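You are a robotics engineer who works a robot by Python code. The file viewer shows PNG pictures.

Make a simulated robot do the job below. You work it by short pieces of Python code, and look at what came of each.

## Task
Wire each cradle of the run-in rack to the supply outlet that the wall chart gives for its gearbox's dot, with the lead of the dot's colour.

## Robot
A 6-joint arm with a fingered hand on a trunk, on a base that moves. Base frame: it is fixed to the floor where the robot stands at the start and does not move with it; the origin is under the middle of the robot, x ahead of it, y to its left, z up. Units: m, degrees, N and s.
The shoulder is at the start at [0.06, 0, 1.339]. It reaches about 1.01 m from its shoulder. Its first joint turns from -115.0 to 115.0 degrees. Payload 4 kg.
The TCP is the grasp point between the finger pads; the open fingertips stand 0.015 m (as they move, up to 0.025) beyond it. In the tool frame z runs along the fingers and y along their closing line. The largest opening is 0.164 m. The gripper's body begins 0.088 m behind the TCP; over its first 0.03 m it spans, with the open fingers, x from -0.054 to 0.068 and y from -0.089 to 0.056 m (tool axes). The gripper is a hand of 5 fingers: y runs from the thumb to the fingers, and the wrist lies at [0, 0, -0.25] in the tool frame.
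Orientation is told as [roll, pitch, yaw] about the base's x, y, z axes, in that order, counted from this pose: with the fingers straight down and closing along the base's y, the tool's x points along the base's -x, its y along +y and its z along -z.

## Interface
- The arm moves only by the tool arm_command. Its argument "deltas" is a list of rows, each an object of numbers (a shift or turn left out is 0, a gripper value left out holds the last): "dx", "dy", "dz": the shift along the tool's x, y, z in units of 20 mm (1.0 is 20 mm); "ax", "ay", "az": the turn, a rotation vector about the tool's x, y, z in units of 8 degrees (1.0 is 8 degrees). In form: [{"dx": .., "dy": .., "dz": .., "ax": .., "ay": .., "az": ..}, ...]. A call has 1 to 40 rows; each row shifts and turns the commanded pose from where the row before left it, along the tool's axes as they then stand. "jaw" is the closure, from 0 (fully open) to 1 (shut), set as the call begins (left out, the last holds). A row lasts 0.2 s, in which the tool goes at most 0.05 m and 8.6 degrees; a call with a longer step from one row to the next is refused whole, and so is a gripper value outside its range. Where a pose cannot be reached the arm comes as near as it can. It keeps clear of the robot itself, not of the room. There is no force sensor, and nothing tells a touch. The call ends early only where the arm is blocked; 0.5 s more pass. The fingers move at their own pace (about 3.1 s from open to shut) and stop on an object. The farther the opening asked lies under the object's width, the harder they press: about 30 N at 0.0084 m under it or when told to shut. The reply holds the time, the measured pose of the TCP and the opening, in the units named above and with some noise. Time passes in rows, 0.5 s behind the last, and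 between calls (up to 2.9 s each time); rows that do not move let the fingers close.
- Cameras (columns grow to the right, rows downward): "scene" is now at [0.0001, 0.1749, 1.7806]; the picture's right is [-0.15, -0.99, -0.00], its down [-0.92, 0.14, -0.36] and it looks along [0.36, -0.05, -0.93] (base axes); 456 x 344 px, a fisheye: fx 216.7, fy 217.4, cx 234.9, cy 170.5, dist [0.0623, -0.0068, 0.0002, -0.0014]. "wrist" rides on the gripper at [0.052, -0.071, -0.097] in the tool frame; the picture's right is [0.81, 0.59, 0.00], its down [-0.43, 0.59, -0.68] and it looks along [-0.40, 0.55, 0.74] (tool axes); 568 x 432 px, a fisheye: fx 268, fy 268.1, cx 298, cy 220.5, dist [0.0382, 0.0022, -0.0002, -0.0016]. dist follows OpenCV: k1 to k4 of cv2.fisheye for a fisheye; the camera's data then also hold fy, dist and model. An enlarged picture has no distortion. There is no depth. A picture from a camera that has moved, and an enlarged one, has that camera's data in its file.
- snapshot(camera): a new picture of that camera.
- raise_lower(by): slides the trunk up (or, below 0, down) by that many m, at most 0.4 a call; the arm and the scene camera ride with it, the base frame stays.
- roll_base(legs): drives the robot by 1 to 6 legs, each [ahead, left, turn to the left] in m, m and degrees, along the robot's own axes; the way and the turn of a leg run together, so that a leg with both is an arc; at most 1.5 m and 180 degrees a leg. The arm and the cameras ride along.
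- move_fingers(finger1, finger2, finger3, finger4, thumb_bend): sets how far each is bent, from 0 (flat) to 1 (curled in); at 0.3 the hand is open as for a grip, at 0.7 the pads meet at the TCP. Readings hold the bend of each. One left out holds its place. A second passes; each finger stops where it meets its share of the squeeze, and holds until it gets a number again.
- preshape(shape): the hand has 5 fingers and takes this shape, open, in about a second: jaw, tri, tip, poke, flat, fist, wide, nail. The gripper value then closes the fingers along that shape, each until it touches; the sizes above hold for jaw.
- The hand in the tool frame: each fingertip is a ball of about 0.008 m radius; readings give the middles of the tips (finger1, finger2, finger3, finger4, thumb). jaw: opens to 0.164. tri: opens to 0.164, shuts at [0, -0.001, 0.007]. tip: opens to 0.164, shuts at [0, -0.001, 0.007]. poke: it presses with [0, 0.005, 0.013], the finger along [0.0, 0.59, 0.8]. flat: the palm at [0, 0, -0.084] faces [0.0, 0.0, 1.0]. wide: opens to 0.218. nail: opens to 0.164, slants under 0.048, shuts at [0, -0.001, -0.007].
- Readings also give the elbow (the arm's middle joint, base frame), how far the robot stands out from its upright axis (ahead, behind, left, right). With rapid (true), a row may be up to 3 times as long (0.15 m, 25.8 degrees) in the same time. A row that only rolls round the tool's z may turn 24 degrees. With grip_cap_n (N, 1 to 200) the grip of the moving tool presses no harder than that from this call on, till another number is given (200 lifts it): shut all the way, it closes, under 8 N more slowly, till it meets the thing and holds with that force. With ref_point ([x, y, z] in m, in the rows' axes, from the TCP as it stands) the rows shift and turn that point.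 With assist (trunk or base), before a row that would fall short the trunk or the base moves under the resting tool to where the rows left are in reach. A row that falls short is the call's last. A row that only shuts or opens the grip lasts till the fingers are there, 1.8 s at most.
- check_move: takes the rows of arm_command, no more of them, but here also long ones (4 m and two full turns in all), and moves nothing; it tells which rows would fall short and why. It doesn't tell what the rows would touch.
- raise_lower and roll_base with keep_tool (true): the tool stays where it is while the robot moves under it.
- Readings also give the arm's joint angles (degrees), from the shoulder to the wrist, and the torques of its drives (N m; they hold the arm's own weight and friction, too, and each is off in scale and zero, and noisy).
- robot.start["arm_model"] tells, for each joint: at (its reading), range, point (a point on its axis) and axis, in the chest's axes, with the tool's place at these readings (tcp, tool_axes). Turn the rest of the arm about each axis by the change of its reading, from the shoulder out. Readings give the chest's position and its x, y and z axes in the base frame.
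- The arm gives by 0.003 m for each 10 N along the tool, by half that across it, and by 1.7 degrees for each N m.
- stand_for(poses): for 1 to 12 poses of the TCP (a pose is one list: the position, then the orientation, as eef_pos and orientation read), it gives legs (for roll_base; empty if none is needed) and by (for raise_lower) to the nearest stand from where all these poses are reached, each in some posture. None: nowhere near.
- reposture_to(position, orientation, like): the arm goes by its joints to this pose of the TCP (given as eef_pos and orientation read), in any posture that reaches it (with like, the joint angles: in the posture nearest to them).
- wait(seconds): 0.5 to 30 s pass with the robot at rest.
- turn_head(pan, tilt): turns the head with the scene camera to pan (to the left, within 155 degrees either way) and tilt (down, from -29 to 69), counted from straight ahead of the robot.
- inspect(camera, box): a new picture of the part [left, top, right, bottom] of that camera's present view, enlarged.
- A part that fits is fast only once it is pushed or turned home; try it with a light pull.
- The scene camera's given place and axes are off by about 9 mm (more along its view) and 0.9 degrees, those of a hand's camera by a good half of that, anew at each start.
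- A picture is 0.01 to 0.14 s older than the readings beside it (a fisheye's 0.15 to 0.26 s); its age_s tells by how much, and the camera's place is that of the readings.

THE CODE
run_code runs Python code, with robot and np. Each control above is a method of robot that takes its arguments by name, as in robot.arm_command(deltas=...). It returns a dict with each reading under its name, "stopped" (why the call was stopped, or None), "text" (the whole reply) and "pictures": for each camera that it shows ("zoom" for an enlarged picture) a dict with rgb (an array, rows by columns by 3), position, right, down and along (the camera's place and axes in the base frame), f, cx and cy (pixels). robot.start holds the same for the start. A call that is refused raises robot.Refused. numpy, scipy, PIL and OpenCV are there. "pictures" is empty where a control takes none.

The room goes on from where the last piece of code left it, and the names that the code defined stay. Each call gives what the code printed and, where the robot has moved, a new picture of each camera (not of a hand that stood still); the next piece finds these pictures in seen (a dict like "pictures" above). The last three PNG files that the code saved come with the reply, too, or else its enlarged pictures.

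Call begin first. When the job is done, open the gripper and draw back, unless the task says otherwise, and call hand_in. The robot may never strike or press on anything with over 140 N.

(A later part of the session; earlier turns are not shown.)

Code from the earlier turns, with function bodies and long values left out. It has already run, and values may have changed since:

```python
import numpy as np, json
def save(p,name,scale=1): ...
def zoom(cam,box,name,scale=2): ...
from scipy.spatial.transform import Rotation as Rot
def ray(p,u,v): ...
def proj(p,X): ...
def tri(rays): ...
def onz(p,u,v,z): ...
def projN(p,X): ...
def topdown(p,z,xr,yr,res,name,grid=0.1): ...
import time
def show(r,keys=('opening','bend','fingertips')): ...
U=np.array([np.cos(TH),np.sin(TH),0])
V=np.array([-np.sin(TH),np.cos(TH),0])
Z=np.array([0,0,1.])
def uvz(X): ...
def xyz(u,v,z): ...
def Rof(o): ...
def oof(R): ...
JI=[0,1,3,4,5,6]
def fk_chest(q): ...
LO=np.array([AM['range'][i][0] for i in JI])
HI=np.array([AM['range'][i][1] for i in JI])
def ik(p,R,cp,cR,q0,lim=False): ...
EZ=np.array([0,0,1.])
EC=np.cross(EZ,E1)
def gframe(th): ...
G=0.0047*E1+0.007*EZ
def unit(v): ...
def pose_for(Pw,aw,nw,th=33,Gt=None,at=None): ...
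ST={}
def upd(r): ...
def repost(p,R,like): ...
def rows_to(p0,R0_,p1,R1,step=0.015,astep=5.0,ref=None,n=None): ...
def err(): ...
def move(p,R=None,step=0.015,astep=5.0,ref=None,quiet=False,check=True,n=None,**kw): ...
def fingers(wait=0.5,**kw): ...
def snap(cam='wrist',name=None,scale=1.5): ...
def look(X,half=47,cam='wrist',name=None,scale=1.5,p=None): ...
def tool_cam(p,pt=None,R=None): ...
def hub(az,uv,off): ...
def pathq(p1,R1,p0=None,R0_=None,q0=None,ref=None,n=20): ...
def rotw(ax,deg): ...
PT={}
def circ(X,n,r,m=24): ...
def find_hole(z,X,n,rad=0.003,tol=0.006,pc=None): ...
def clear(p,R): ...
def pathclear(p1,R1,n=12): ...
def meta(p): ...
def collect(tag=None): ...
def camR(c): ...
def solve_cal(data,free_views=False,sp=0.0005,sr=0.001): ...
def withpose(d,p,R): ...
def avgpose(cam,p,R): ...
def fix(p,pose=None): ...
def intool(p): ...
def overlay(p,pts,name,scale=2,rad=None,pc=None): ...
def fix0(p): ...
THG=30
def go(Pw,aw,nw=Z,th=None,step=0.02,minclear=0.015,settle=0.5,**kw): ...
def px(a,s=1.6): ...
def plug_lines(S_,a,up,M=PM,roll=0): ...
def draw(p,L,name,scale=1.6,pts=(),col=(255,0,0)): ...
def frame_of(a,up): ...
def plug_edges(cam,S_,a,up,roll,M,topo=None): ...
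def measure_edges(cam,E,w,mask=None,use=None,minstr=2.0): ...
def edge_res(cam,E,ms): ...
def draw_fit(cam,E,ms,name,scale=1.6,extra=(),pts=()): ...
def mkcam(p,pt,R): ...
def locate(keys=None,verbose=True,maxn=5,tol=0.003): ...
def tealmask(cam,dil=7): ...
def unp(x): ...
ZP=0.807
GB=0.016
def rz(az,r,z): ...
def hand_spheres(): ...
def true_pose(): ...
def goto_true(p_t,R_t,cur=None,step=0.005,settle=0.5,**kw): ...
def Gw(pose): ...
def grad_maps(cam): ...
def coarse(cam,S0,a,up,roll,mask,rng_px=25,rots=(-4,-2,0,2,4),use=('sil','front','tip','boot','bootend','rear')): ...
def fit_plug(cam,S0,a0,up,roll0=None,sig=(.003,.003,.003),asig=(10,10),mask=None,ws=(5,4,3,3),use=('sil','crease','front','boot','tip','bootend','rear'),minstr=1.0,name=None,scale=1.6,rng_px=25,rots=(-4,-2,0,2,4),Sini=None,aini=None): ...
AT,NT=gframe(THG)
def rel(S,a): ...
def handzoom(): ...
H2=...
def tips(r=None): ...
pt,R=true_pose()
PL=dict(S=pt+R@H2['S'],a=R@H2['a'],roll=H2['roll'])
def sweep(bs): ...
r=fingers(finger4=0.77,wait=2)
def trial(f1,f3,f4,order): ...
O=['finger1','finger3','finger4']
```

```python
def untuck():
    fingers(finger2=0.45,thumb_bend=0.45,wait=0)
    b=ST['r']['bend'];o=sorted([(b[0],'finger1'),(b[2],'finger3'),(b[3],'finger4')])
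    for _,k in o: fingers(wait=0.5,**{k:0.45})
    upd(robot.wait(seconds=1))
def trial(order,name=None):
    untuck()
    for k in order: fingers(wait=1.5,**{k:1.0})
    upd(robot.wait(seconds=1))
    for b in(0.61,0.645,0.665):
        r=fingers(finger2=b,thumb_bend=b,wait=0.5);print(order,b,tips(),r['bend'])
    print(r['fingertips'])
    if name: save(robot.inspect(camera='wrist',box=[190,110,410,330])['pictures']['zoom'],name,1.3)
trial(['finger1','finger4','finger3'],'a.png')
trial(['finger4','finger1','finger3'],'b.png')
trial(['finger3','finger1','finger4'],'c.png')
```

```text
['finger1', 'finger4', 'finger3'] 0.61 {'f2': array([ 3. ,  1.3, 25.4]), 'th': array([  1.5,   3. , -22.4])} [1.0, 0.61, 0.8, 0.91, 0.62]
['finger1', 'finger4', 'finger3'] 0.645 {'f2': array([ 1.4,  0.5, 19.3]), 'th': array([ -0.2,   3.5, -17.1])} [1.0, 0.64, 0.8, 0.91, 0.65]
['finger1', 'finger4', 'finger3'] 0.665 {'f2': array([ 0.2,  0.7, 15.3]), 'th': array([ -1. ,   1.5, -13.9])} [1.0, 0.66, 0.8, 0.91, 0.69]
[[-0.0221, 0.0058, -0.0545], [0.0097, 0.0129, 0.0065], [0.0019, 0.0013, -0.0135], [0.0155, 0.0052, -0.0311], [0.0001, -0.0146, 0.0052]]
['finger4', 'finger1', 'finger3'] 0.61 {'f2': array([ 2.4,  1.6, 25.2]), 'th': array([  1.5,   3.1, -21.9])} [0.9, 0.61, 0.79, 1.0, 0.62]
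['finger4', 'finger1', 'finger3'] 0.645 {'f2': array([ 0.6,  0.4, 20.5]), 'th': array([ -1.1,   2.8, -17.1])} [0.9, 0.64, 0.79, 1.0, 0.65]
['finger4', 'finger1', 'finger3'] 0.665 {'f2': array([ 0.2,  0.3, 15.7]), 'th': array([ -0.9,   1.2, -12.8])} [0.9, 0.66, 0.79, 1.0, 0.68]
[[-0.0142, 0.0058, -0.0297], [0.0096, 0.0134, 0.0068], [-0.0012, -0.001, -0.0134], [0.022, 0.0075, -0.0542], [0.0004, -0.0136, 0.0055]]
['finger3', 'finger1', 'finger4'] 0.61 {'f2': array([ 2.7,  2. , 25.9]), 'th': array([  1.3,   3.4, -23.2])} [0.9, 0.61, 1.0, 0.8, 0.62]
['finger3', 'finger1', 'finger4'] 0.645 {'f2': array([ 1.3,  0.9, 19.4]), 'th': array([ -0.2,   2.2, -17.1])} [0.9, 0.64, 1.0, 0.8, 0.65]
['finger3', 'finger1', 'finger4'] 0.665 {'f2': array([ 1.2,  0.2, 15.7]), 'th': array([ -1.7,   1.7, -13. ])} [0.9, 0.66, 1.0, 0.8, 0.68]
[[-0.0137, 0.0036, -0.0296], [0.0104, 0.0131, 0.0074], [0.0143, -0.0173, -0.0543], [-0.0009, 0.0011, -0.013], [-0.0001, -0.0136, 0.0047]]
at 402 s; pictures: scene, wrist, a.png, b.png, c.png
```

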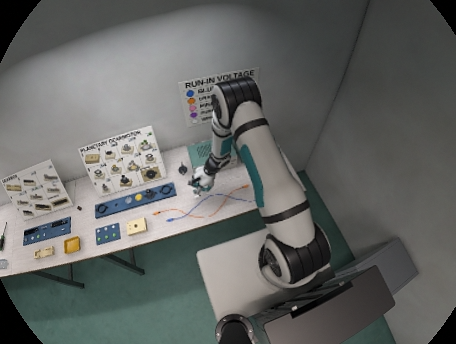

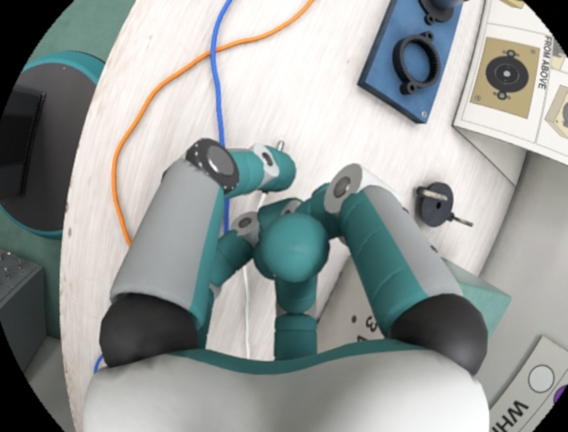

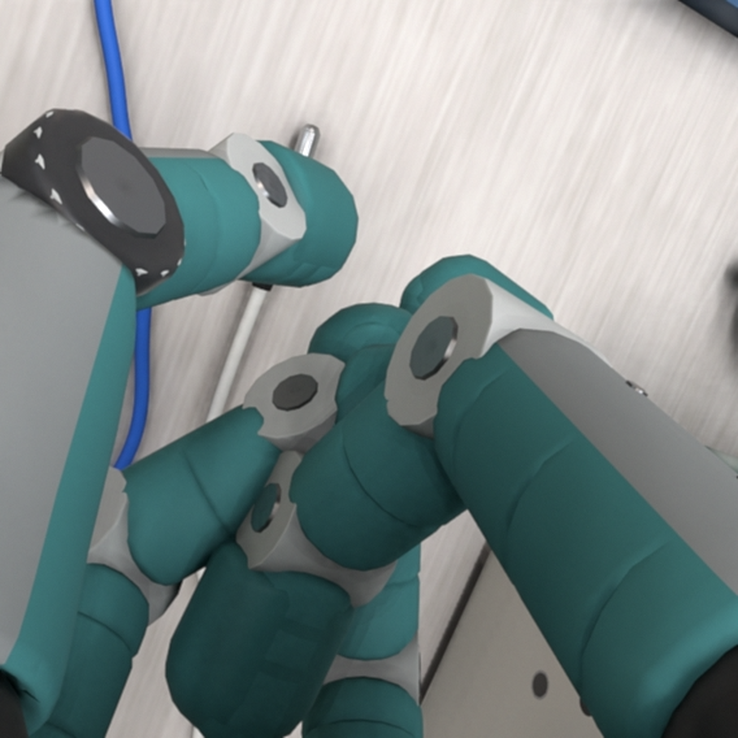

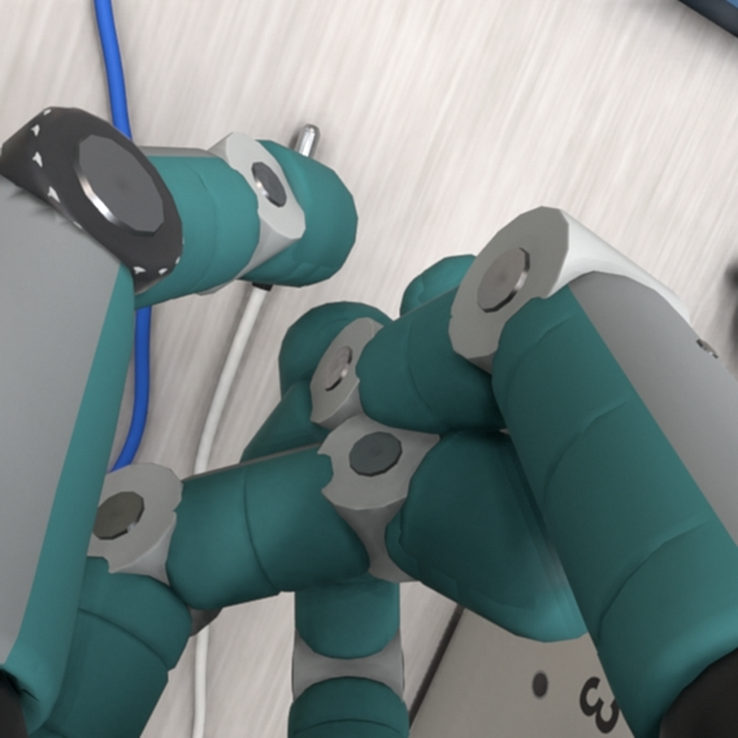

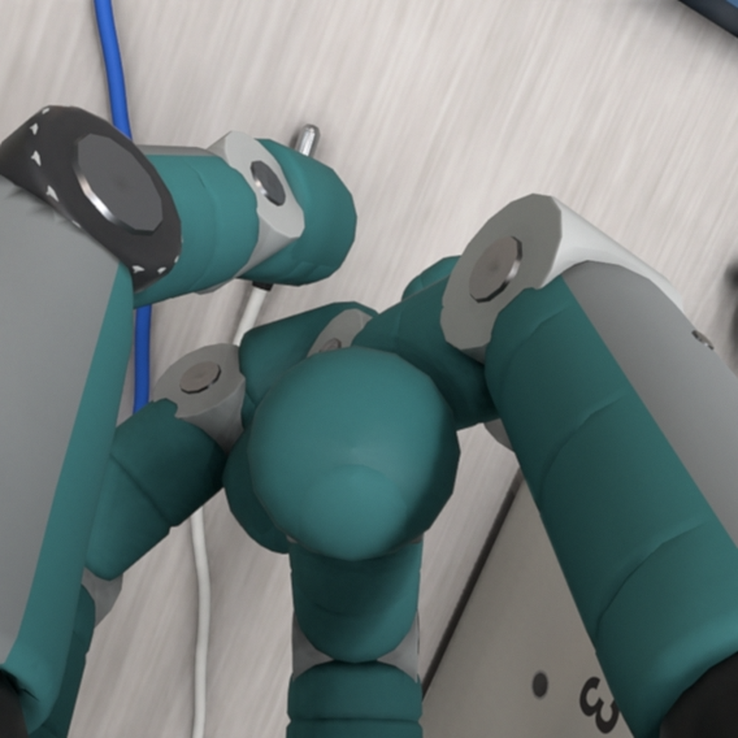

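```python
untuck()
for k in ['finger1','finger4','finger3']: fingers(wait=1.5,**{k:1.0})
fingers(finger2=0.61,thumb_bend=0.61);r=fingers(finger2=0.64,thumb_bend=0.64);print(tips(),r['bend'],r['fingertips'])
def tq(): return np.array(ST['r']['joint torques'])
PL['S'][2]=ZP
go(PL['S']-GB*PL['a']+0.022*Z,PL['a'],minclear=0.005,step=0.012)
def see_plug(name=None,**kw):
    pc=fix(snap());z=mkcam(look(PL['S']-0.005*PL['a'],50,p=pc),*pc['tool'])
    k=dict(sig=(.003,.0005,.003),asig=(1,8),rng_px=35);k.update(kw)
    F=fit_plug(z,PL['S'],PL['a'],Z,PL.get('roll'),name=name,**k)
    o=z['position'];S_=o+(F['S']-o)*(ZP-o[2])/(F['S'][2]-o[2])
    print('plug',uvz(S_),uvz(F['a']),'score',F['score'],F['n'],F['dx'].round(2),F['dang'].round(1))
    PL.update(S=S_,a=unit([F['a'][0],F['a'][1],0]),roll=F['roll']);return pc['tool']
cur=see_plug('a.png')
goto_true(*pose_for(PL['S']-GB*PL['a']+0.008*Z,PL['a'],Z,THG),cur);t0=tq();print(t0)
cur=see_plug('b.png')
```

```text
{'f2': array([ 1.5,  0.8, 19.2]), 'th': array([  0.4,   1.7, -16. ])} [1.0, 0.64, 0.8, 0.91, 0.65] [[-0.0219, 0.0075, -0.0548], [0.012, 0.0163, 0.007], [0.0017, 0.0011, -0.0139], [0.014, 0.0049, -0.0301], [0.0007, -0.017, 0.0057]]
G [0.6751 0.0507 0.8295] err mm [-1.3  0.1  0.5] deg [-0.14 -0.03  0.18] q [  -4.1   69.9    0.    92.7 -116.8  -34.   140.2]
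plug [0.6748 0.0663 0.807 ] [-0.051   0.9987 -0.0024] score 47.8 81 [-0.17  0.09 -0.79] [-0.1  0.3]
G [0.6768 0.0513 0.814 ] err mm [ 0.4  1.4 -1.2] deg [-0.39  0.07  0.11] q [  -4.2   72.     0.    91.1 -115.8  -33.6  139.6]
[  1.29 -24.9    0.58  -4.     0.2   -0.88  -0.07]
plug [0.6751 0.0657 0.807 ] [-0.057   0.9984  0.0034] score 45.3 96 [-0.63 -0.27  0.41] [ 0.2 -0.3]
at 424 s; pictures: scene, wrist, a.png, b.png
```

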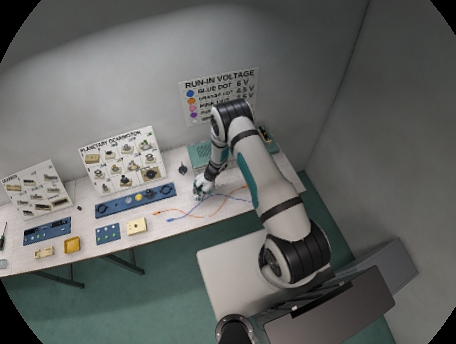

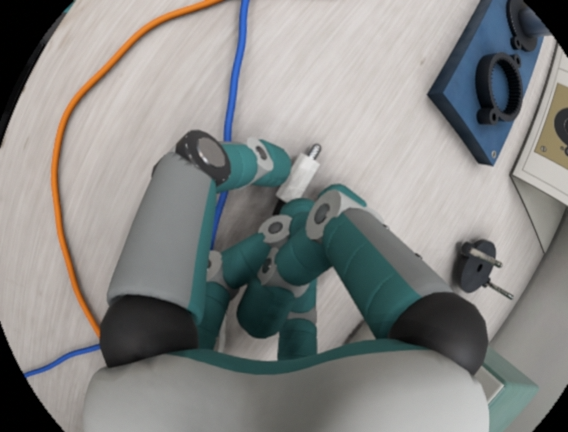

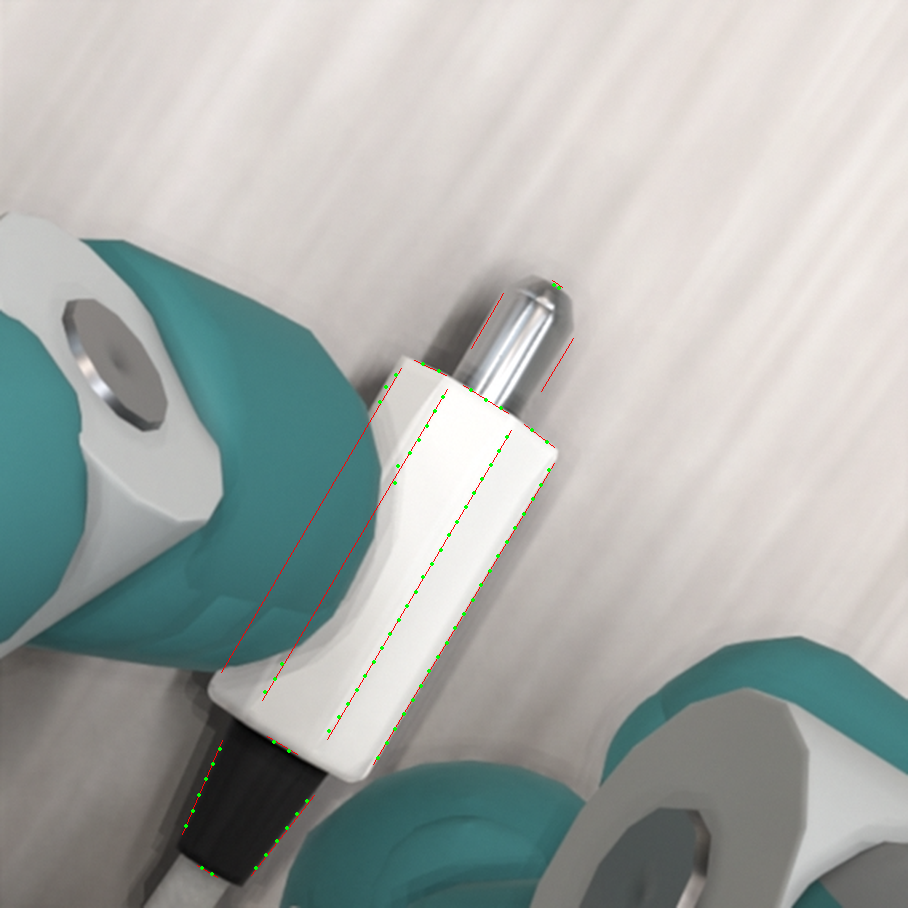

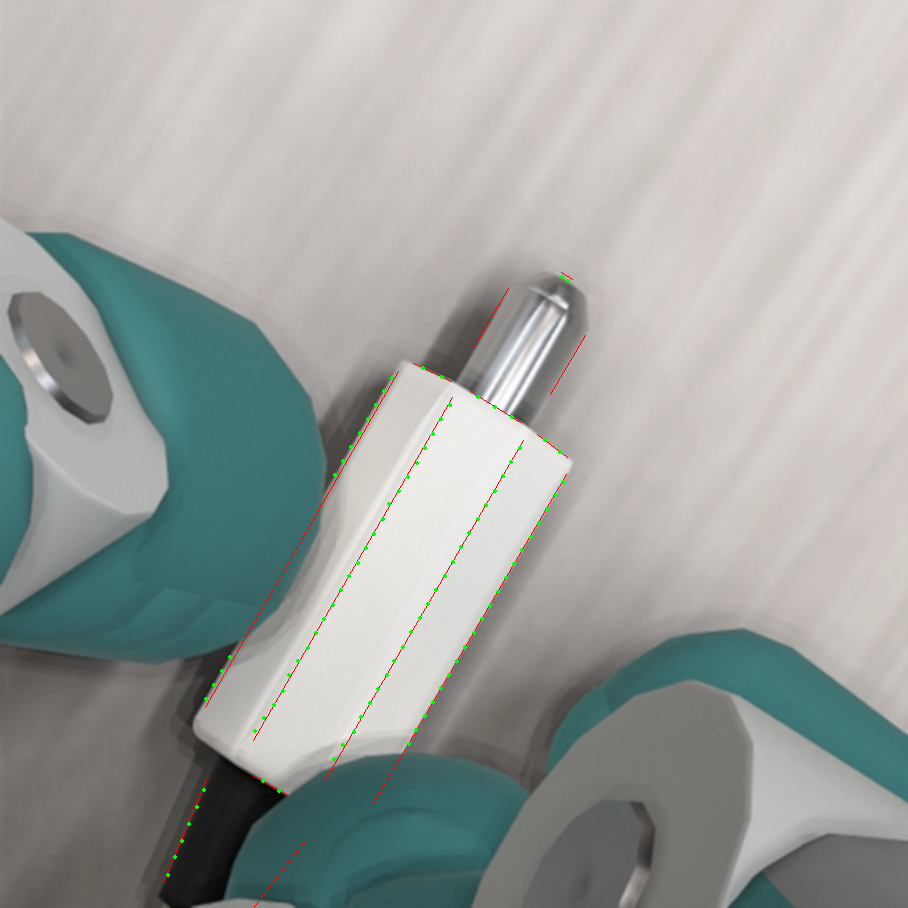

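```python
def jac(q):
    p,R,pts=fk_chest(q);J=np.zeros((6,7))
    for i in JI:
        q2=np.array(q,float);q2[i]+=0.01;p2,R2,_=fk_chest(q2)
        J[:3,i]=ST['cR']@((p2+R2@G)-(p+R@G))/np.radians(.01);J[3:,i]=ST['cR']@Rot.from_matrix(R2@R.T).as_rotvec()/np.radians(.01)
    return J
TS=np.array([.2,.2,1,.12,.03,.025,.02])
def force(t0,t1=None):
    """force of the world on the hand at G, in u,v,z"""
    t1=tq() if t1 is None else t1;J=jac(ST['q'])[:3]
    F=np.linalg.lstsq((J.T/TS[:,None])[JI],(-(t1-t0)/TS)[JI],rcond=None)[0];return uvz(F)
def touch_down(maxd=0.009,step=0.0007,thr=0.6):
    t0=tq();d=0
    while d<maxd:
        move(ST['cp_']-step*Z,quiet=True);d+=step;F=force(t0)
        print('%.1f'%(d*1000),uvz(Gw(true_pose())),F.round(1),(tq()-t0)[[1,4,5]].round(2))
        if F[2]>thr or abs((tq()-t0)[5])>0.12: return True
    return False
goto_true(*pose_for(PL['S']-GB*PL['a']+0.0065*Z+0.0008*np.cross(Z,PL['a']),PL['a'],Z,THG),cur)
print(touch_down(),tips())
```

```text
G [0.6749 0.0508 0.8133] err mm [ 0.2  1.9 -1.4] deg [-0.06 -0.09 -0.14] q [  -3.9   72.     0.    91.3 -115.1  -33.9  138.6]
0.7 [0.6754 0.0495 0.8141] [ 0.1 -0.   0.1] [0.   0.02 0.  ]
1.4 [0.6756 0.0499 0.8129] [ 0.5  0.2 -0.3] [ 0.53 -0.07 -0.09]
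2.1 [0.6749 0.0497 0.8116] [-0.4 -0.7  0.8] [0.11 0.08 0.03]
True {'f2': array([ 1.5,  0.8, 19.2]), 'th': array([  0.4,   1.7, -16. ])}
at 427 s; pictures: scene, wrist
```

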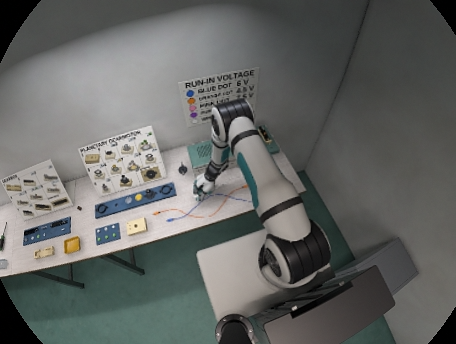

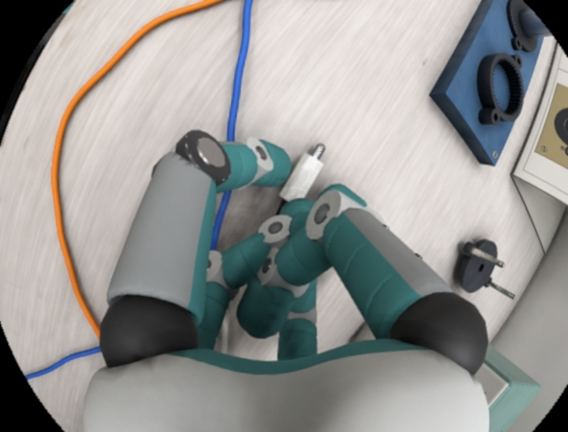

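```python
def touch_down(t0=None,maxd=0.006,step=0.0007,thr=1.6):
    t0=tq() if t0 is None else t0;d=0
    while d<maxd:
        move(ST['cp_']-step*Z,quiet=True);d+=step;F=force(t0)
        print('%.1f'%(d*1000),'cmd z %.4f'%(ST['cp_']+ST['cR_']@G)[2],uvz(Gw(true_pose())),F.round(1),(tq()-t0)[[1,4,5]].round(2))
        if F[2]>thr and (tq()-t0)[1]>0.5: return True
    return False
print(touch_down(t0),tips())
_=handzoom()
```

```text
0.7 cmd z 0.8120 [0.6751 0.0495 0.8103] [-0.7 -0.9  1. ] [0.31 0.07 0.04]
1.4 cmd z 0.8113 [0.6749 0.0497 0.8106] [ 0.1 -0.2  0.1] [ 0.18 -0.01 -0.04]
2.1 cmd z 0.8106 [0.6761 0.0493 0.8102] [ 0.3  0.1 -0.5] [ 0.43 -0.06 -0.1 ]
2.8 cmd z 0.8099 [0.676  0.0493 0.8102] [-0.1 -0.2  0.2] [0.11 0.04 0.  ]
3.5 cmd z 0.8092 [0.675  0.0494 0.8094] [ 0.  -0.8  2.2] [1.11 0.02 0.1 ]
True {'f2': array([ 1.5,  0.8, 19.2]), 'th': array([  0.4,   1.7, -16. ])}
at 429 s; pictures: scene, wrist, 589_zoom.png
```

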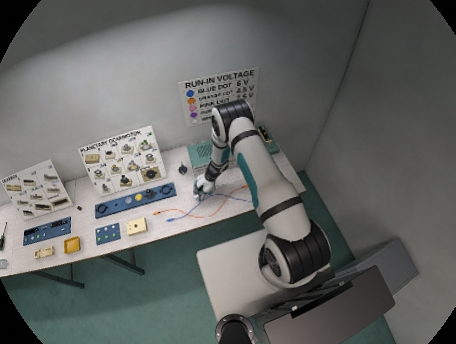

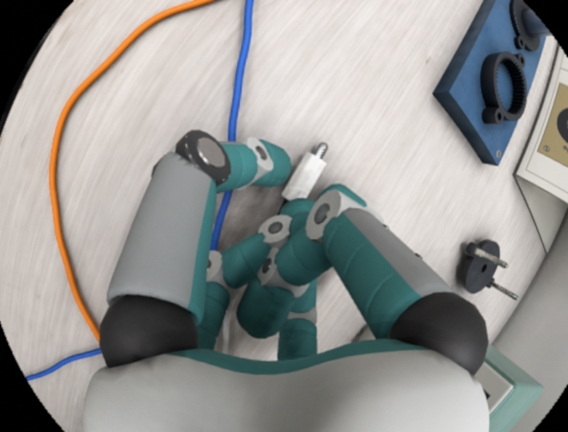

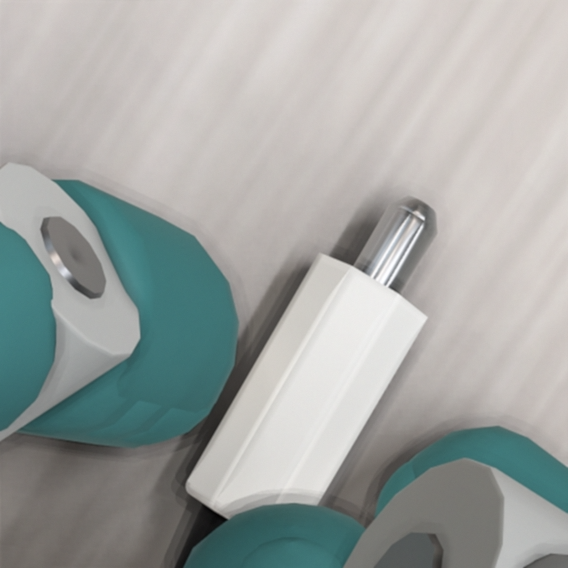

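```python
aw=ST['cR_']@AT
Rr=rotw(aw,-1.6)@ST['cR_'];print('thumb dz',((Rr-ST['cR_'])@(-0.016*EC))[2])
g=ST['cp_']+ST['cR_']@G+0.0005*Z
move(g-Rr@G,Rr,grip_cap_n=10);print(force(t0).round(1))
for b in [0.655,0.668,0.68,0.69]:
    r=fingers(finger2=b,thumb_bend=b,wait=0.5);print(b,tips(),r['bend'],force(t0).round(1))
z2=intool(handzoom());H=fit_plug(z2,G+GB*AT-0.003*NT,AT,NT,None,sig=(.003,.002,.002),asig=(5,10),name='a.png',rng_px=40,rots=(-9,-6,-3,0,3,6,9));print(H,rel(H['S'],H['a']))
```

```text
thumb dz -0.00044673756382317874
G [0.6754 0.0485 0.8088] err mm [ 0.7 -0.4 -0.8] deg [-0.1  -0.05  0.35] q [  -3.8   72.4    0.    91.8 -112.3  -32.8  134.5]
[-0.2 -0.8  1.5]
0.655 {'f2': array([ 1.9,  1. , 16.2]), 'th': array([ -2.2,   3.1, -13.2])} [1.0, 0.65, 0.79, 0.9, 0.66] [ 0.3 -0.1  0.3]
0.668 {'f2': array([ 1.7,  0.1, 18.1]), 'th': array([ -3.5,   4.8, -11.4])} [1.0, 0.64, 0.79, 0.9, 0.7] [ 0.1 -0.6  1.7]
0.68 {'f2': array([ 1. , -0.9, 15.9]), 'th': array([-5.1,  4.3, -7.7])} [1.0, 0.65, 0.79, 0.9, 0.7] [-1.2  0.3  7.4]
0.69 {'f2': array([ 1. , -0.9, 15.9]), 'th': array([-4.6,  3. , -6.8])} [1.0, 0.65, 0.79, 0.9, 0.7] [-2.5 -0.6  9.1]
{'S': array([ 0.0164, -0.0023,  0.0185]), 'a': array([ 0.8034, -0.2655,  0.533 ]), 'roll': np.float64(-0.09057122561949843), 'score': 31.1, 'n': 56, 'dx': array([-0.188 , -1.1167,  2.9083]), 'dang': array([-2.213 , -0.2421])} ('S-G (a,n,c) mm', array([15.81, -4.12,  2.91]), 'pitch,yaw', array([-2.2, -0.2]))
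at 436 s; pictures: scene, wrist, a.png
```

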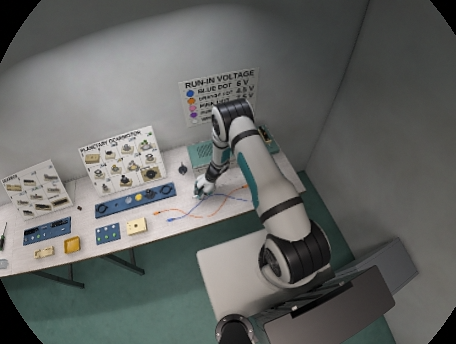

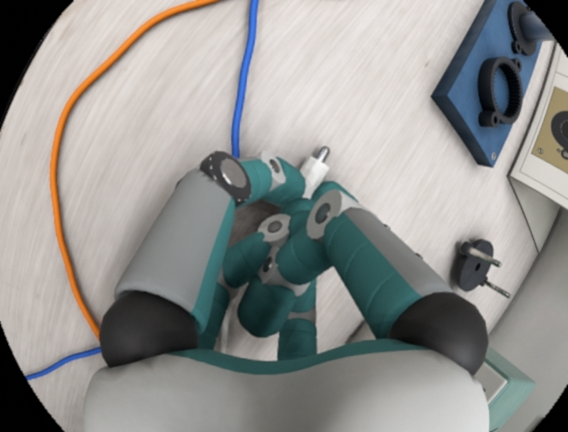

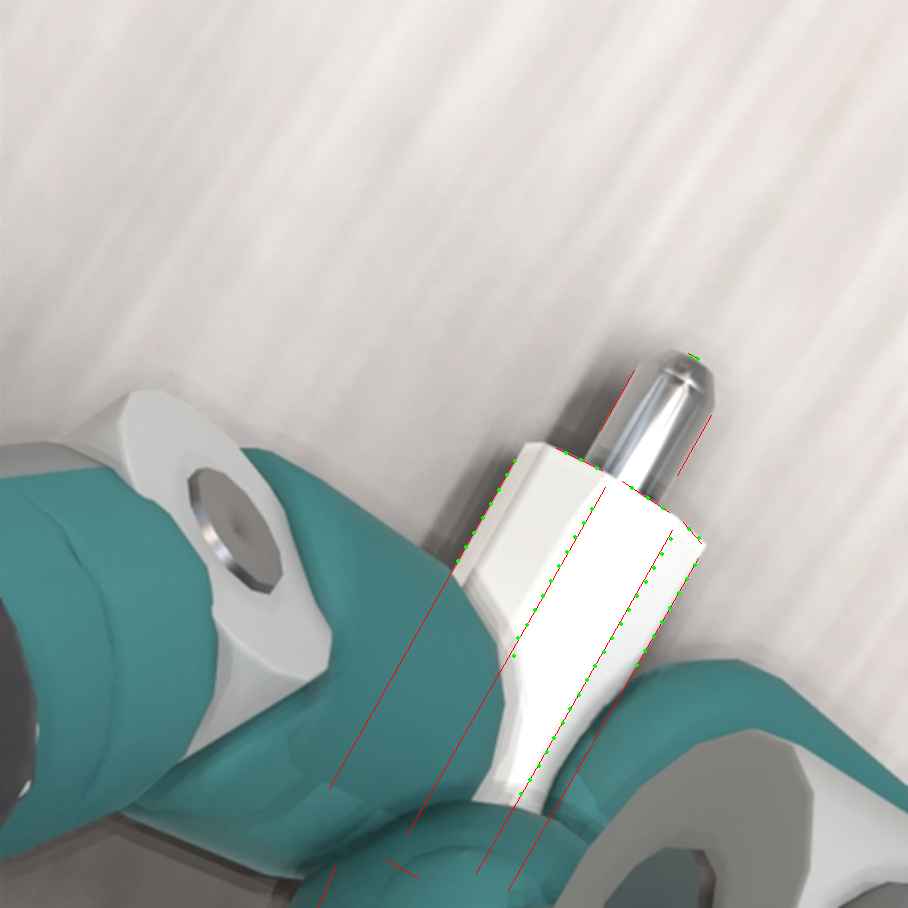

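```python
r=fingers(finger2=0.60,thumb_bend=0.60,wait=1)
move(ST['cp_']+0.09*Z,step=0.01,grip_cap_n=200)
untuck();show(ST['r'])
fingers(finger1=0.4,finger4=0.4,finger2=0.4,finger3=0.4)
for b in [0.6,0.7,0.75,0.8,0.9,1.0]:
    r=fingers(thumb_bend=b,wait=0.7);print(b,r['bend'],r['fingertips'][4])
r=fingers(finger2=1.0,wait=2);r=fingers(finger3=1.0,wait=2);show(r)
for b in [0.55,0.61,0.63,0.645,0.655,0.665,0.675]:
    r=fingers(finger1=b,finger4=b,wait=0.5);print(b,r['bend'],r['fingertips'][0],r['fingertips'][3])
show(r)
save(robot.inspect(camera='wrist',box=[190,110,410,330])['pictures']['zoom'],'a.png',1.5)
```

```text
G [0.6743 0.0492 0.8984] err mm [-0.4  0.3 -1.2] deg [-0.21  0.14  0.4 ] q [  -3.9   59.     0.   101.5 -117.4  -34.4  140.7]
{'opening': 0.0546, 'bend': [0.45, 0.45, 0.45, 0.45, 0.45], 'fingertips': [[0.0562, -0.0182, 0.0053], [0.0347, 0.0481, 0.0075], [-0.035, 0.048, 0.0068], [-0.0558, -0.0185, 0.0058], [-0.0002, -0.0595, 0.006]]} None
0.6 [0.4, 0.4, 0.4, 0.4, 0.6] [0.0002, -0.0285, 0.0064]
0.7 [0.4, 0.4, 0.4, 0.4, 0.7] [-0.0002, -0.0075, 0.0069]
0.75 [0.4, 0.4, 0.4, 0.4, 0.74] [-0.0002, 0.0001, 0.0011]
0.8 [0.4, 0.4, 0.4, 0.4, 0.79] [-0.0003, 0.0073, -0.0058]
0.9 [0.4, 0.4, 0.4, 0.4, 0.95] [-0.0002, 0.0206, -0.0218]
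1.0 [0.4, 0.4, 0.4, 0.4, 1.0] [0.0005, 0.0285, -0.0404]
{'opening': 0.0836, 'bend': [0.4, 0.89, 0.79, 0.4, 1.0], 'fingertips': [[0.0656, -0.0211, 0.0066], [-0.0063, -0.0081, -0.0286], [-0.0012, 0.0003, -0.0129], [-0.0658, -0.0216, 0.006], [0.0001, 0.0299, -0.0464]]} None
0.55 [0.55, 0.89, 0.8, 0.55, 1.0] [0.0366, -0.0117, 0.006] [-0.0372, -0.0124, 0.0067]
0.61 [0.61, 0.89, 0.8, 0.61, 1.0] [0.0258, -0.0083, 0.0075] [-0.0248, -0.0077, 0.0069]
0.63 [0.63, 0.9, 0.8, 0.63, 1.0] [0.0211, -0.0069, 0.0073] [-0.0207, -0.0068, 0.0079]
0.645 [0.64, 0.9, 0.8, 0.64, 1.0] [0.019, -0.0069, 0.007] [-0.0194, -0.0061, 0.007]
0.655 [0.65, 0.9, 0.8, 0.65, 1.0] [0.0181, -0.0046, 0.0074] [-0.019, -0.006, 0.0065]
0.665 [0.66, 0.9, 0.81, 0.66, 1.0] [0.0165, -0.0048, 0.0077] [-0.016, -0.0053, 0.0066]
0.675 [0.67, 0.9, 0.81, 0.67, 1.0] [0.0141, -0.005, 0.0072] [-0.0143, -0.005, 0.0082]
{'opening': 0.0514, 'bend': [0.67, 0.9, 0.81, 0.67, 1.0], 'fingertips': [[0.0141, -0.005, 0.0072], [-0.0062, -0.0104, -0.03], [-0.0008, -0.0045, -0.0135], [-0.0143, -0.005, 0.0082], [0.0005, 0.0302, -0.0486]]} None
at 477 s; pictures: scene, wrist, a.png
```

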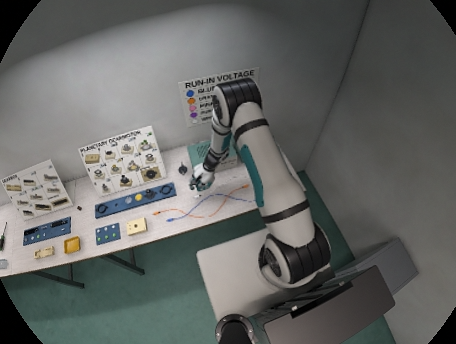

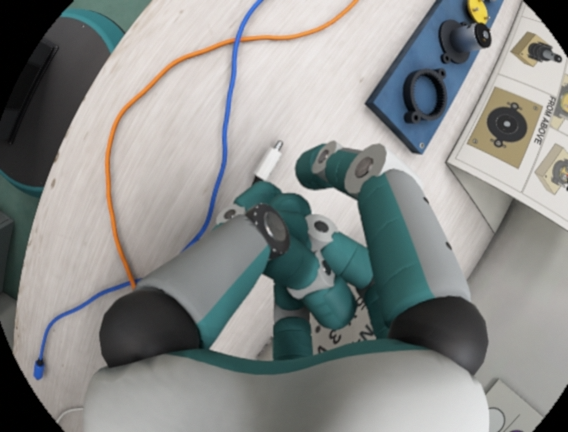

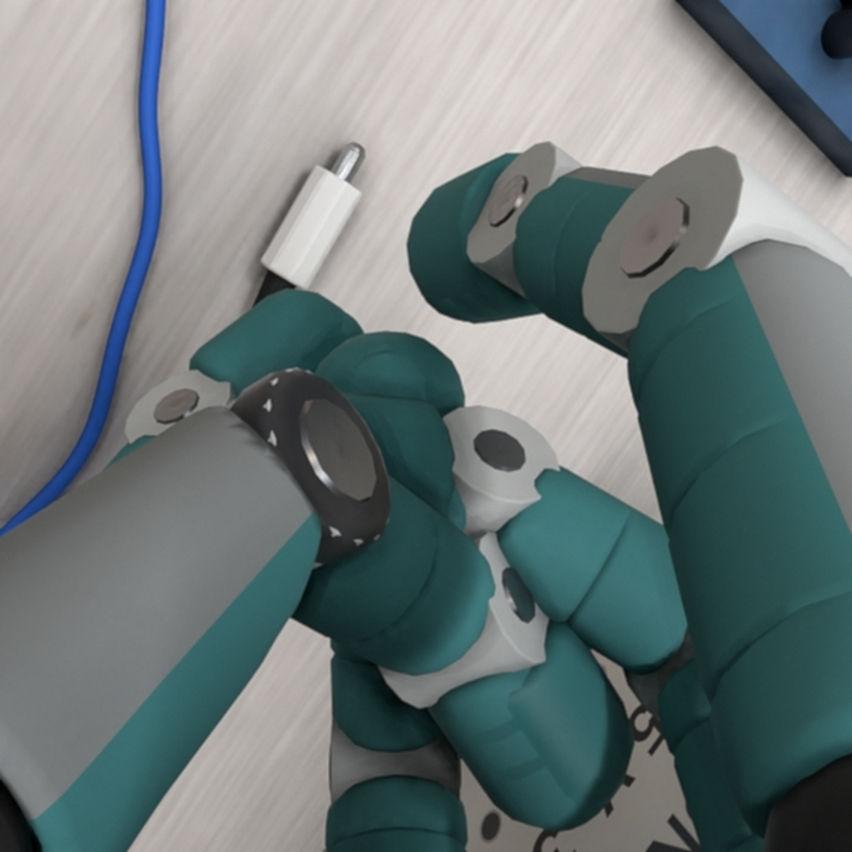

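```python
E1=np.array([0,-1.,0]);EC=np.cross(EZ,E1);G=0.0048*E1+0.0072*EZ;AT,NT=gframe(THG)
def tips(r=None):
    r=ST['r'] if r is None else r;T=np.array(r['fingertips']);return {k:(np.array([(T[i]-G)@AT,(T[i]-G)@NT,(T[i]-G)@EC])*1000).round(1) for k,i in(('f1',0),('f4',3))}
def hand_spheres():
    S_=[]
    for az in(-18,198): S_+=[(rz(az,.018,.007),.0085),(rz(az,.036,-.009),.0095),(rz(az,.054,-.038),.012)]
    S_+=[(rz(270,.022,-.04),.014),(rz(126,.018,-.012),.0095),(rz(126,.04,-.036),.012),(rz(54,.033,-.04),.012)]
    for az in(-18,54,126,198,270): S_+=[(rz(az,.043,-.098),.016),(rz(az,.046,-.07),.013)]
    S_+=[(np.array([0,0,-0.12]),0.05),(np.array([0,0,-0.17]),0.045),(np.array([0,0,-0.25]),0.07),(np.array([0.055,-0.075,-0.112]),0.024)]
    return S_
def branches(p,R,cp,cR):
    q,e=ik(p,R,cp,cR,[0,65,0,95,30,30,0]);out=[]
    if e>1e-3: return out
    if q[5]<0: q=q+[0,0,0,0,180,-2*q[5],180]
    for qq in(q,q+[0,0,0,0,180,-2*q[5],180]):
        qq=qq.copy();qq[[4,6]]=(qq[[4,6]]+180)%360-180
        if (qq[JI]>LO).all() and (qq[JI]<HI).all(): out.append(qq)
    return out
def follow(poses,q,cp,cR,n=8):
    Q=[q]
    for (p0,R0_),(p1,R1) in zip(poses[:-1],poses[1:]):
        rv=Rot.from_matrix(R0_.T@R1).as_rotvec()
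        for s in np.arange(1,n+1)/n:
            q,e=ik(p0+(p1-p0)*s,R0_@Rot.from_rotvec(rv*s).as_matrix(),cp,cR,q);Q.append(q)
            if e>1e-3: return None
    Q=np.array(Q);return min((Q[:,JI]-LO).min(),(HI-Q[:,JI]).min()),np.abs(Q[:,5]).min(),Q[0],Q[-1]
def seq_supply(P,aw,k):
    S_=PT[k]-0.016*U
    return [pose_for(P,aw,Z,THG),pose_for(P+0.06*Z,aw,Z,THG),pose_for(S_-0.05*U+0.01*Z,U,Z,THG),pose_for(S_,U,Z,THG)]
def seq_rack(P,aw,k):
    S_=PT[k]+0.016*Z
    return [pose_for(P,aw,Z,THG),pose_for(P+0.08*Z,aw,Z,THG),pose_for(S_+0.05*Z-0.02*U,-Z,-U,THG),pose_for(S_,-Z,-U,THG)]
b0=uvz(ST['cp']);print(b0)
jobs={'wL':seq_supply(xyz(.675,.05,.81),V,'s1'),'oL':seq_supply(xyz(.65,.28,.81),V,'s3'),'wR':seq_rack(xyz(.58,-.44,.81),-V,'r2'),'oR':seq_rack(xyz(.65,-.21,.81),-V,'r3')}
t1=time.time()
for nm,poses in jobs.items():
    for dv in [-0.2,0,0.15,0.3]:
        cp=ST['cp']+dv*V
        for q in branches(*poses[0],cp,ST['cR']):
            f=follow(poses,q,cp,ST['cR'],5)
            if f: print(nm,dv,'margin %.0f j6min %.0f'%f[:2],f[2].round(0),f[3].round(0))
print(time.time()-t1)
```

```text
[ 0.123  -0.1187  1.339 ]
wL -0.2 margin -105 j6min 13 [-25.  76.   0.  81.  73.  28.  48.] [-35.  70.   0.  85. 269.  17. -58.]
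wL -0.2 margin -66 j6min 13 [ -25.   76.    0.   81. -107.  -28. -132.] [ -35.   70.    0.   85.   89.  -17. -238.]
wL 0 margin -41 j6min 17 [-4. 72.  0. 92. 69. 33. 30.] [-15.  64.   0. 103. 205.  17. -11.]
wL 0 margin -19 j6min 17 [  -4.   72.    0.   92. -111.  -33. -150.] [ -15.   64.    0.  102.   25.  -17. -191.]
wL 0.15 margin -10 j6min 19 [13. 73.  0. 90. 53. 38. 28.] [  4.  63.   0. 105. 173.  19.   3.]
wL 0.15 margin -7 j6min 19 [  13.   73.    0.   90. -127.  -38. -152.] [   4.   63.    0.  105.   -7.  -19. -177.]
wL 0.3 margin 20 j6min 16 [28. 77.  0. 78. 37. 47. 31.] [ 22.  65.   0.  99. 138.  16.  22.]
wL 0.3 margin 4 j6min 16 [  28.   77.    0.   78. -143.  -47. -149.] [  22.   65.    0.   99.  -42.  -16. -158.]
oL -0.2 margin -73 j6min 9 [-45.  90.   0.  46.  46.  29.  97.] [-27.  66.   0.  95. 237.  16. -32.]
oL -0.2 margin -40 j6min 9 [ -45.   90.    0.   46. -134.  -29.  -83.] [ -27.   66.    0.   95.   57.  -16. -212.]
oL 0 margin -21 j6min 19 [-29.  75.   0.  83.  78.  26.  46.] [ -4.  63.   0. 105. 185.  19.  -2.]
oL 0 margin -10 j6min 19 [ -29.   75.    0.   83. -102.  -26. -134.] [  -4.   63.    0.  105.    5.  -19. -182.]
oL 0.15 margin 6 j6min 17 [-14.  71.   0.  95.  80.  30.  28.] [ 15.  64.   0. 102. 154.  17.  12.]
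oL 0.15 margin -2 j6min 17 [ -14.   71.    0.   95. -100.  -30. -152.] [  15.   64.    0.  102.  -26.  -17. -168.]
oL 0.3 margin 39 j6min 16 [ 4. 71.  0. 97. 67. 33. 22.] [ 31.  68.   0.  90. 107.  16.  45.]
oL 0.3 margin 14 j6min 16 [   4.   71.    0.   97. -113.  -33. -158.] [  31.   68.    0.   90.  -73.  -16. -135.]
wR -0.2 margin -31 j6min 9 [ -2.  68.   0. 109. -85.  30.  -5.] [   6.   76.    0.   99. -186.   55.  181.]
wR 0 margin 31 j6min 4 [  25.   70.    0.  102. -101.   27.  -16.] [ 30.  79.   0.  88. -35. -49.   9.]
wR 0 margin -17 j6min 4 [ 25.  70.   0. 102.  79. -27. 164.] [ 30.  79.   0.  88. 145.  49. 189.]
wR 0.15 margin 18 j6min 14 [ 41.  74.   0.  86. -92.  22. -42.] [  43.   86.    0.   67.  119.   43. -152.]
wR 0.15 margin -136 j6min 14 [ 41.  74.   0.  86.  88. -22. 138.] [ 43.  86.   0.  67. 299. -43.  28.]
oR -0.2 margin -34 j6min 9 [-27.  74.   0.  86. -41.  43. -27.] [  16.   76.    0.   97. -197.   54.  182.]
oR -0.2 margin -190 j6min 9 [-27.  74.   0.  86. 139. -43. 153.] [ 16.  76.   0.  97. -17. -54. 362.]
oR 0 margin -73 j6min 1 [ -5.  71.   0.  97. -66.  33. -22.] [  37.   81.    0.   79. -227.   45.  197.]
oR 0 margin -385 j6min 1 [ -5.  71.   0.  97. 114. -33. 158.] [  37.   81.    0.   79. -227.   45.  557.]
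oR 0.15 margin 22 j6min 9 [ 13.  71.   0.  95. -79.  30. -28.] [  48.   93.    0.   49.  103.   41. -136.]
oR 0.15 margin -121 j6min 9 [ 13.  71.   0.  95. 101. -30. 152.] [ 48.  93.   0.  49. 283. -41.  44.]
5.563432693481445
at 477 s; pictures: none, as the robot has not moved
```

```python
def resync():
    pt,R=true_pose();ST['cp_']=pt.copy();ST['cR_']=R.copy()
fingers(finger1=0.6,finger4=0.6,wait=0)
move(ST['cp_']+0.13*Z-0.02*U,step=0.02)
r=upd(robot.roll_base(legs=[[0,0.28,0]]));print(r['robot x, y, heading'],uvz(ST['cp']));upd(robot.wait(seconds=1));resync()
p_,R_=pose_for(xyz(.66,.05,1.0),V,Z,THG);B_=branches(p_,R_,ST['cp'],ST['cR']);print(B_)
q=[b for b in B_ if b[5]>0][0]
r=repost(p_,R_,q);print(err(),ST['q'])
r=upd(robot.turn_head(pan=-25,tilt=55))
```

```text
G [0.6512 0.0474 1.0255] err mm [ 0.9  1.4 -2.2] deg [-0.26  0.07  0.35] q [  -4.1   39.1    0.   113.1 -126.7  -38.7  152.6]
[0.1705, 0.1164, -19.7] [0.1236 0.1645 1.3388]
[array([27.5537, 48.607 ,  0.    , 99.4404, 34.293 , 52.2597, 36.3019]), array([  27.5537,   48.607 ,    0.    ,   99.4404, -145.707 ,  -52.2597, -143.6981])]
(array([ 1.0716, -1.0974,  0.2646]), array([ 0.1009,  0.2825, -0.1   ])) [27.3 48.6  0.  99.3 34.2 52.3 36.8]
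at 490 s; pictures: scene, wrist
```

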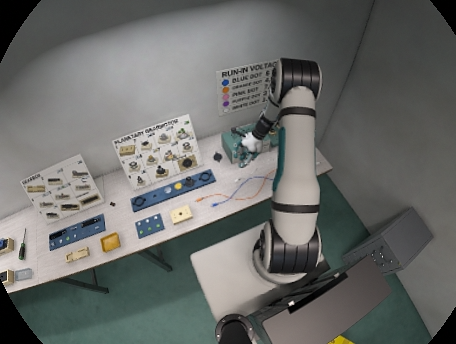

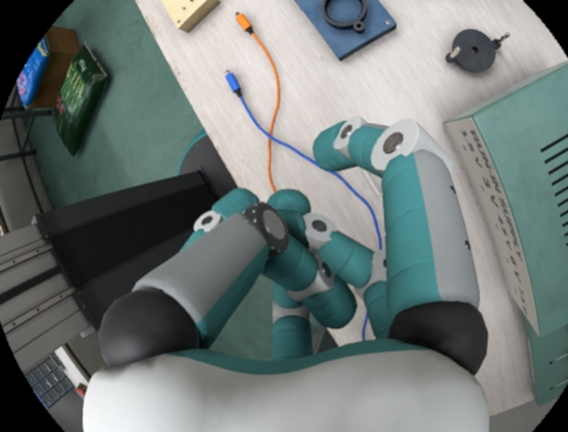

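```python
fingers(finger1=0.635,finger4=0.635)
go(PL['S']-GB*PL['a']+0.035*Z-0.01*PL['a'],PL['a'],minclear=0.005,step=0.015)
PL['roll']=None
cur=see_plug('a.png',rng_px=70,sig=(.005,.0007,.005),rots=(-9,-6,-3,0,3,6,9));print(tips())
```

```text
G [0.677  0.039  0.8423] err mm [ 0.4 -0.7  0.3] deg [0.25 0.14 0.03] q [27.1 72.5  0.  80.9 35.1 48.8 31. ]
plug [0.6749 0.0645 0.807 ] [-0.057   0.9984 -0.0049] score 47.6 80 [-1.1  -0.43 -0.46] [-0.3 -0. ]
{'f1': array([ 1.9,  2. , 21.1]), 'f4': array([  2.2,   2.1, -21.4])}
at 495 s; pictures: scene, wrist, a.png
```

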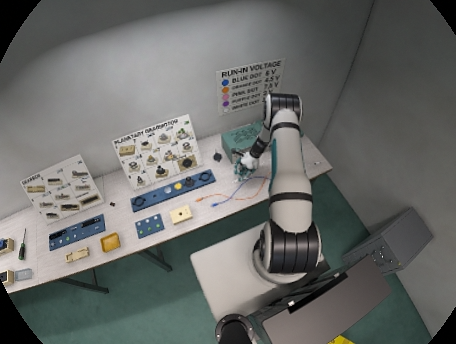

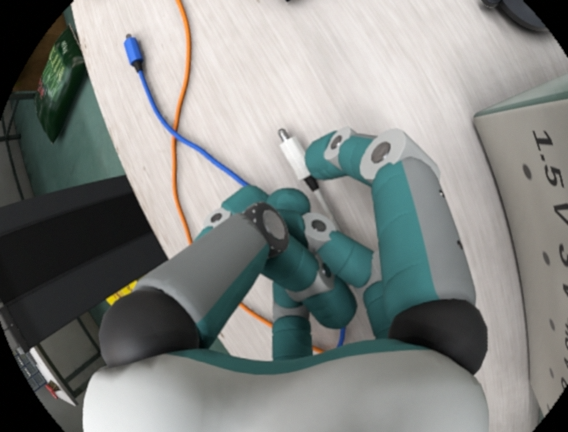

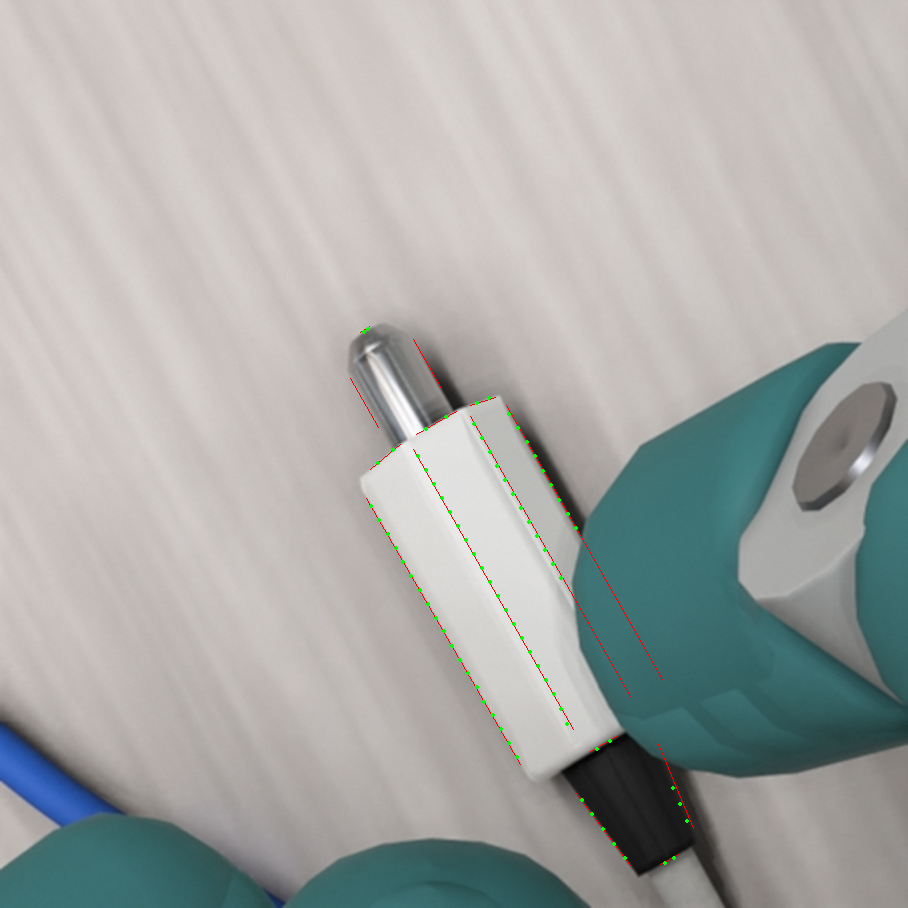

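```python
fingers(finger1=0.65,finger4=0.65);print(tips())
goto_true(*pose_for(PL['S']-GB*PL['a']+0.020*Z,PL['a'],Z,THG),cur,step=0.008)
cur=see_plug()
goto_true(*pose_for(PL['S']-GB*PL['a']+0.0055*Z,PL['a'],Z,THG),cur,step=0.005)
t0=tq();print(touch_down(t0),tips())
move(ST['cp_']+0.0009*Z);print(force(t0).round(1))
HB=[235,105,335,205]
for b in [0.665,0.675,0.685]:
    r=fingers(finger1=b,finger4=b,wait=0.5);F_=force(t0);print(b,tips(),r['bend'],F_.round(1))
    if F_[2]>5: break
def see_hand(name=None,H0=None,**kw):
    z2=intool(handzoom());k=dict(sig=(.003,.002,.0015),asig=(5,10),rng_px=40,rots=(-9,-6,-3,0,3,6,9));k.update(kw)
    H0=H0 or dict(S=G+GB*AT-0.003*NT,a=AT,roll=None)
    H=fit_plug(z2,H0['S'],H0['a'],NT,H0['roll'],name=name,**k);print('in hand',rel(H['S'],H['a']),'roll %.0f'%np.degrees(H['roll']),'score',H['score'],H['n']);return H
H=see_hand('a.png')
```

```text
{'f1': array([ 1. ,  2.7, 16.1]), 'f4': array([  0.9,   0.8, -17. ])}
G [0.6749 0.0506 0.8262] err mm [-1.1  0.8  0.5] deg [-0.06 -0.03  0.04] q [26.1 74.3  0.  80.6 36.7 47.  30. ]
plug [0.6741 0.0649 0.807 ] [-0.0485  0.9988 -0.0041] score 32.8 68 [ 0.47 -0.13 -0.85] [-0.2  0.5]
G [0.6764 0.0486 0.812 ] err mm [ 0.7 -0.4  0.6] deg [-0.07 -0.03  0.2 ] q [26.3 76.5  0.  78.6 37.  46.7 30. ]
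0.7 cmd z 0.8107 [0.6746 0.0499 0.8105] [-0.3 -0.2  0.4] [ 0.06  0.05 -0.05]
1.4 cmd z 0.8100 [0.6746 0.05   0.8106] [0.2 0.1 0. ] [ 0.25 -0.03  0.02]
2.1 cmd z 0.8093 [0.6764 0.0488 0.8095] [-0.3 -0.4  1.2] [ 1.08  0.01 -0.08]
2.8 cmd z 0.8086 [0.6766 0.0487 0.8099] [ 0.2 -0.3  1.9] [ 1.38 -0.08 -0.13]
True {'f1': array([ 0.3,  1.3, 18.1]), 'f4': array([ -0.4,   1.4, -16.2])}
G [0.6755 0.0501 0.8096] err mm [-0.3  1.2  0.1] deg [-0.16 -0.01  0.1 ] q [26.3 76.7  0.  78.5 37.  46.6 29.9]
[-0.3 -0.2  0.1]
0.665 {'f1': array([-0.8,  1. , 15.1]), 'f4': array([  0.2,   0.8, -16.5])} [0.66, 0.91, 0.82, 0.66, 1.0] [ 0.   0.  -0.2]
0.675 {'f1': array([-0.1,  0.6, 14.7]), 'f4': array([ -1.3,   0.6, -13. ])} [0.67, 0.91, 0.82, 0.67, 1.0] [ 0.2 -0.   0.4]
0.685 {'f1': array([-0.6, -1.5, 13.3]), 'f4': array([ -2.7,  -1.5, -11.8])} [0.67, 0.91, 0.82, 0.68, 1.0] [-0.7  0.7  5.1]
in hand ('S-G (a,n,c) mm', array([16.4 , -3.76,  3.01]), 'pitch,yaw', array([-2.2, 15.5])) roll 33 score 28.5 44
at 507 s; pictures: scene, wrist, a.png
```

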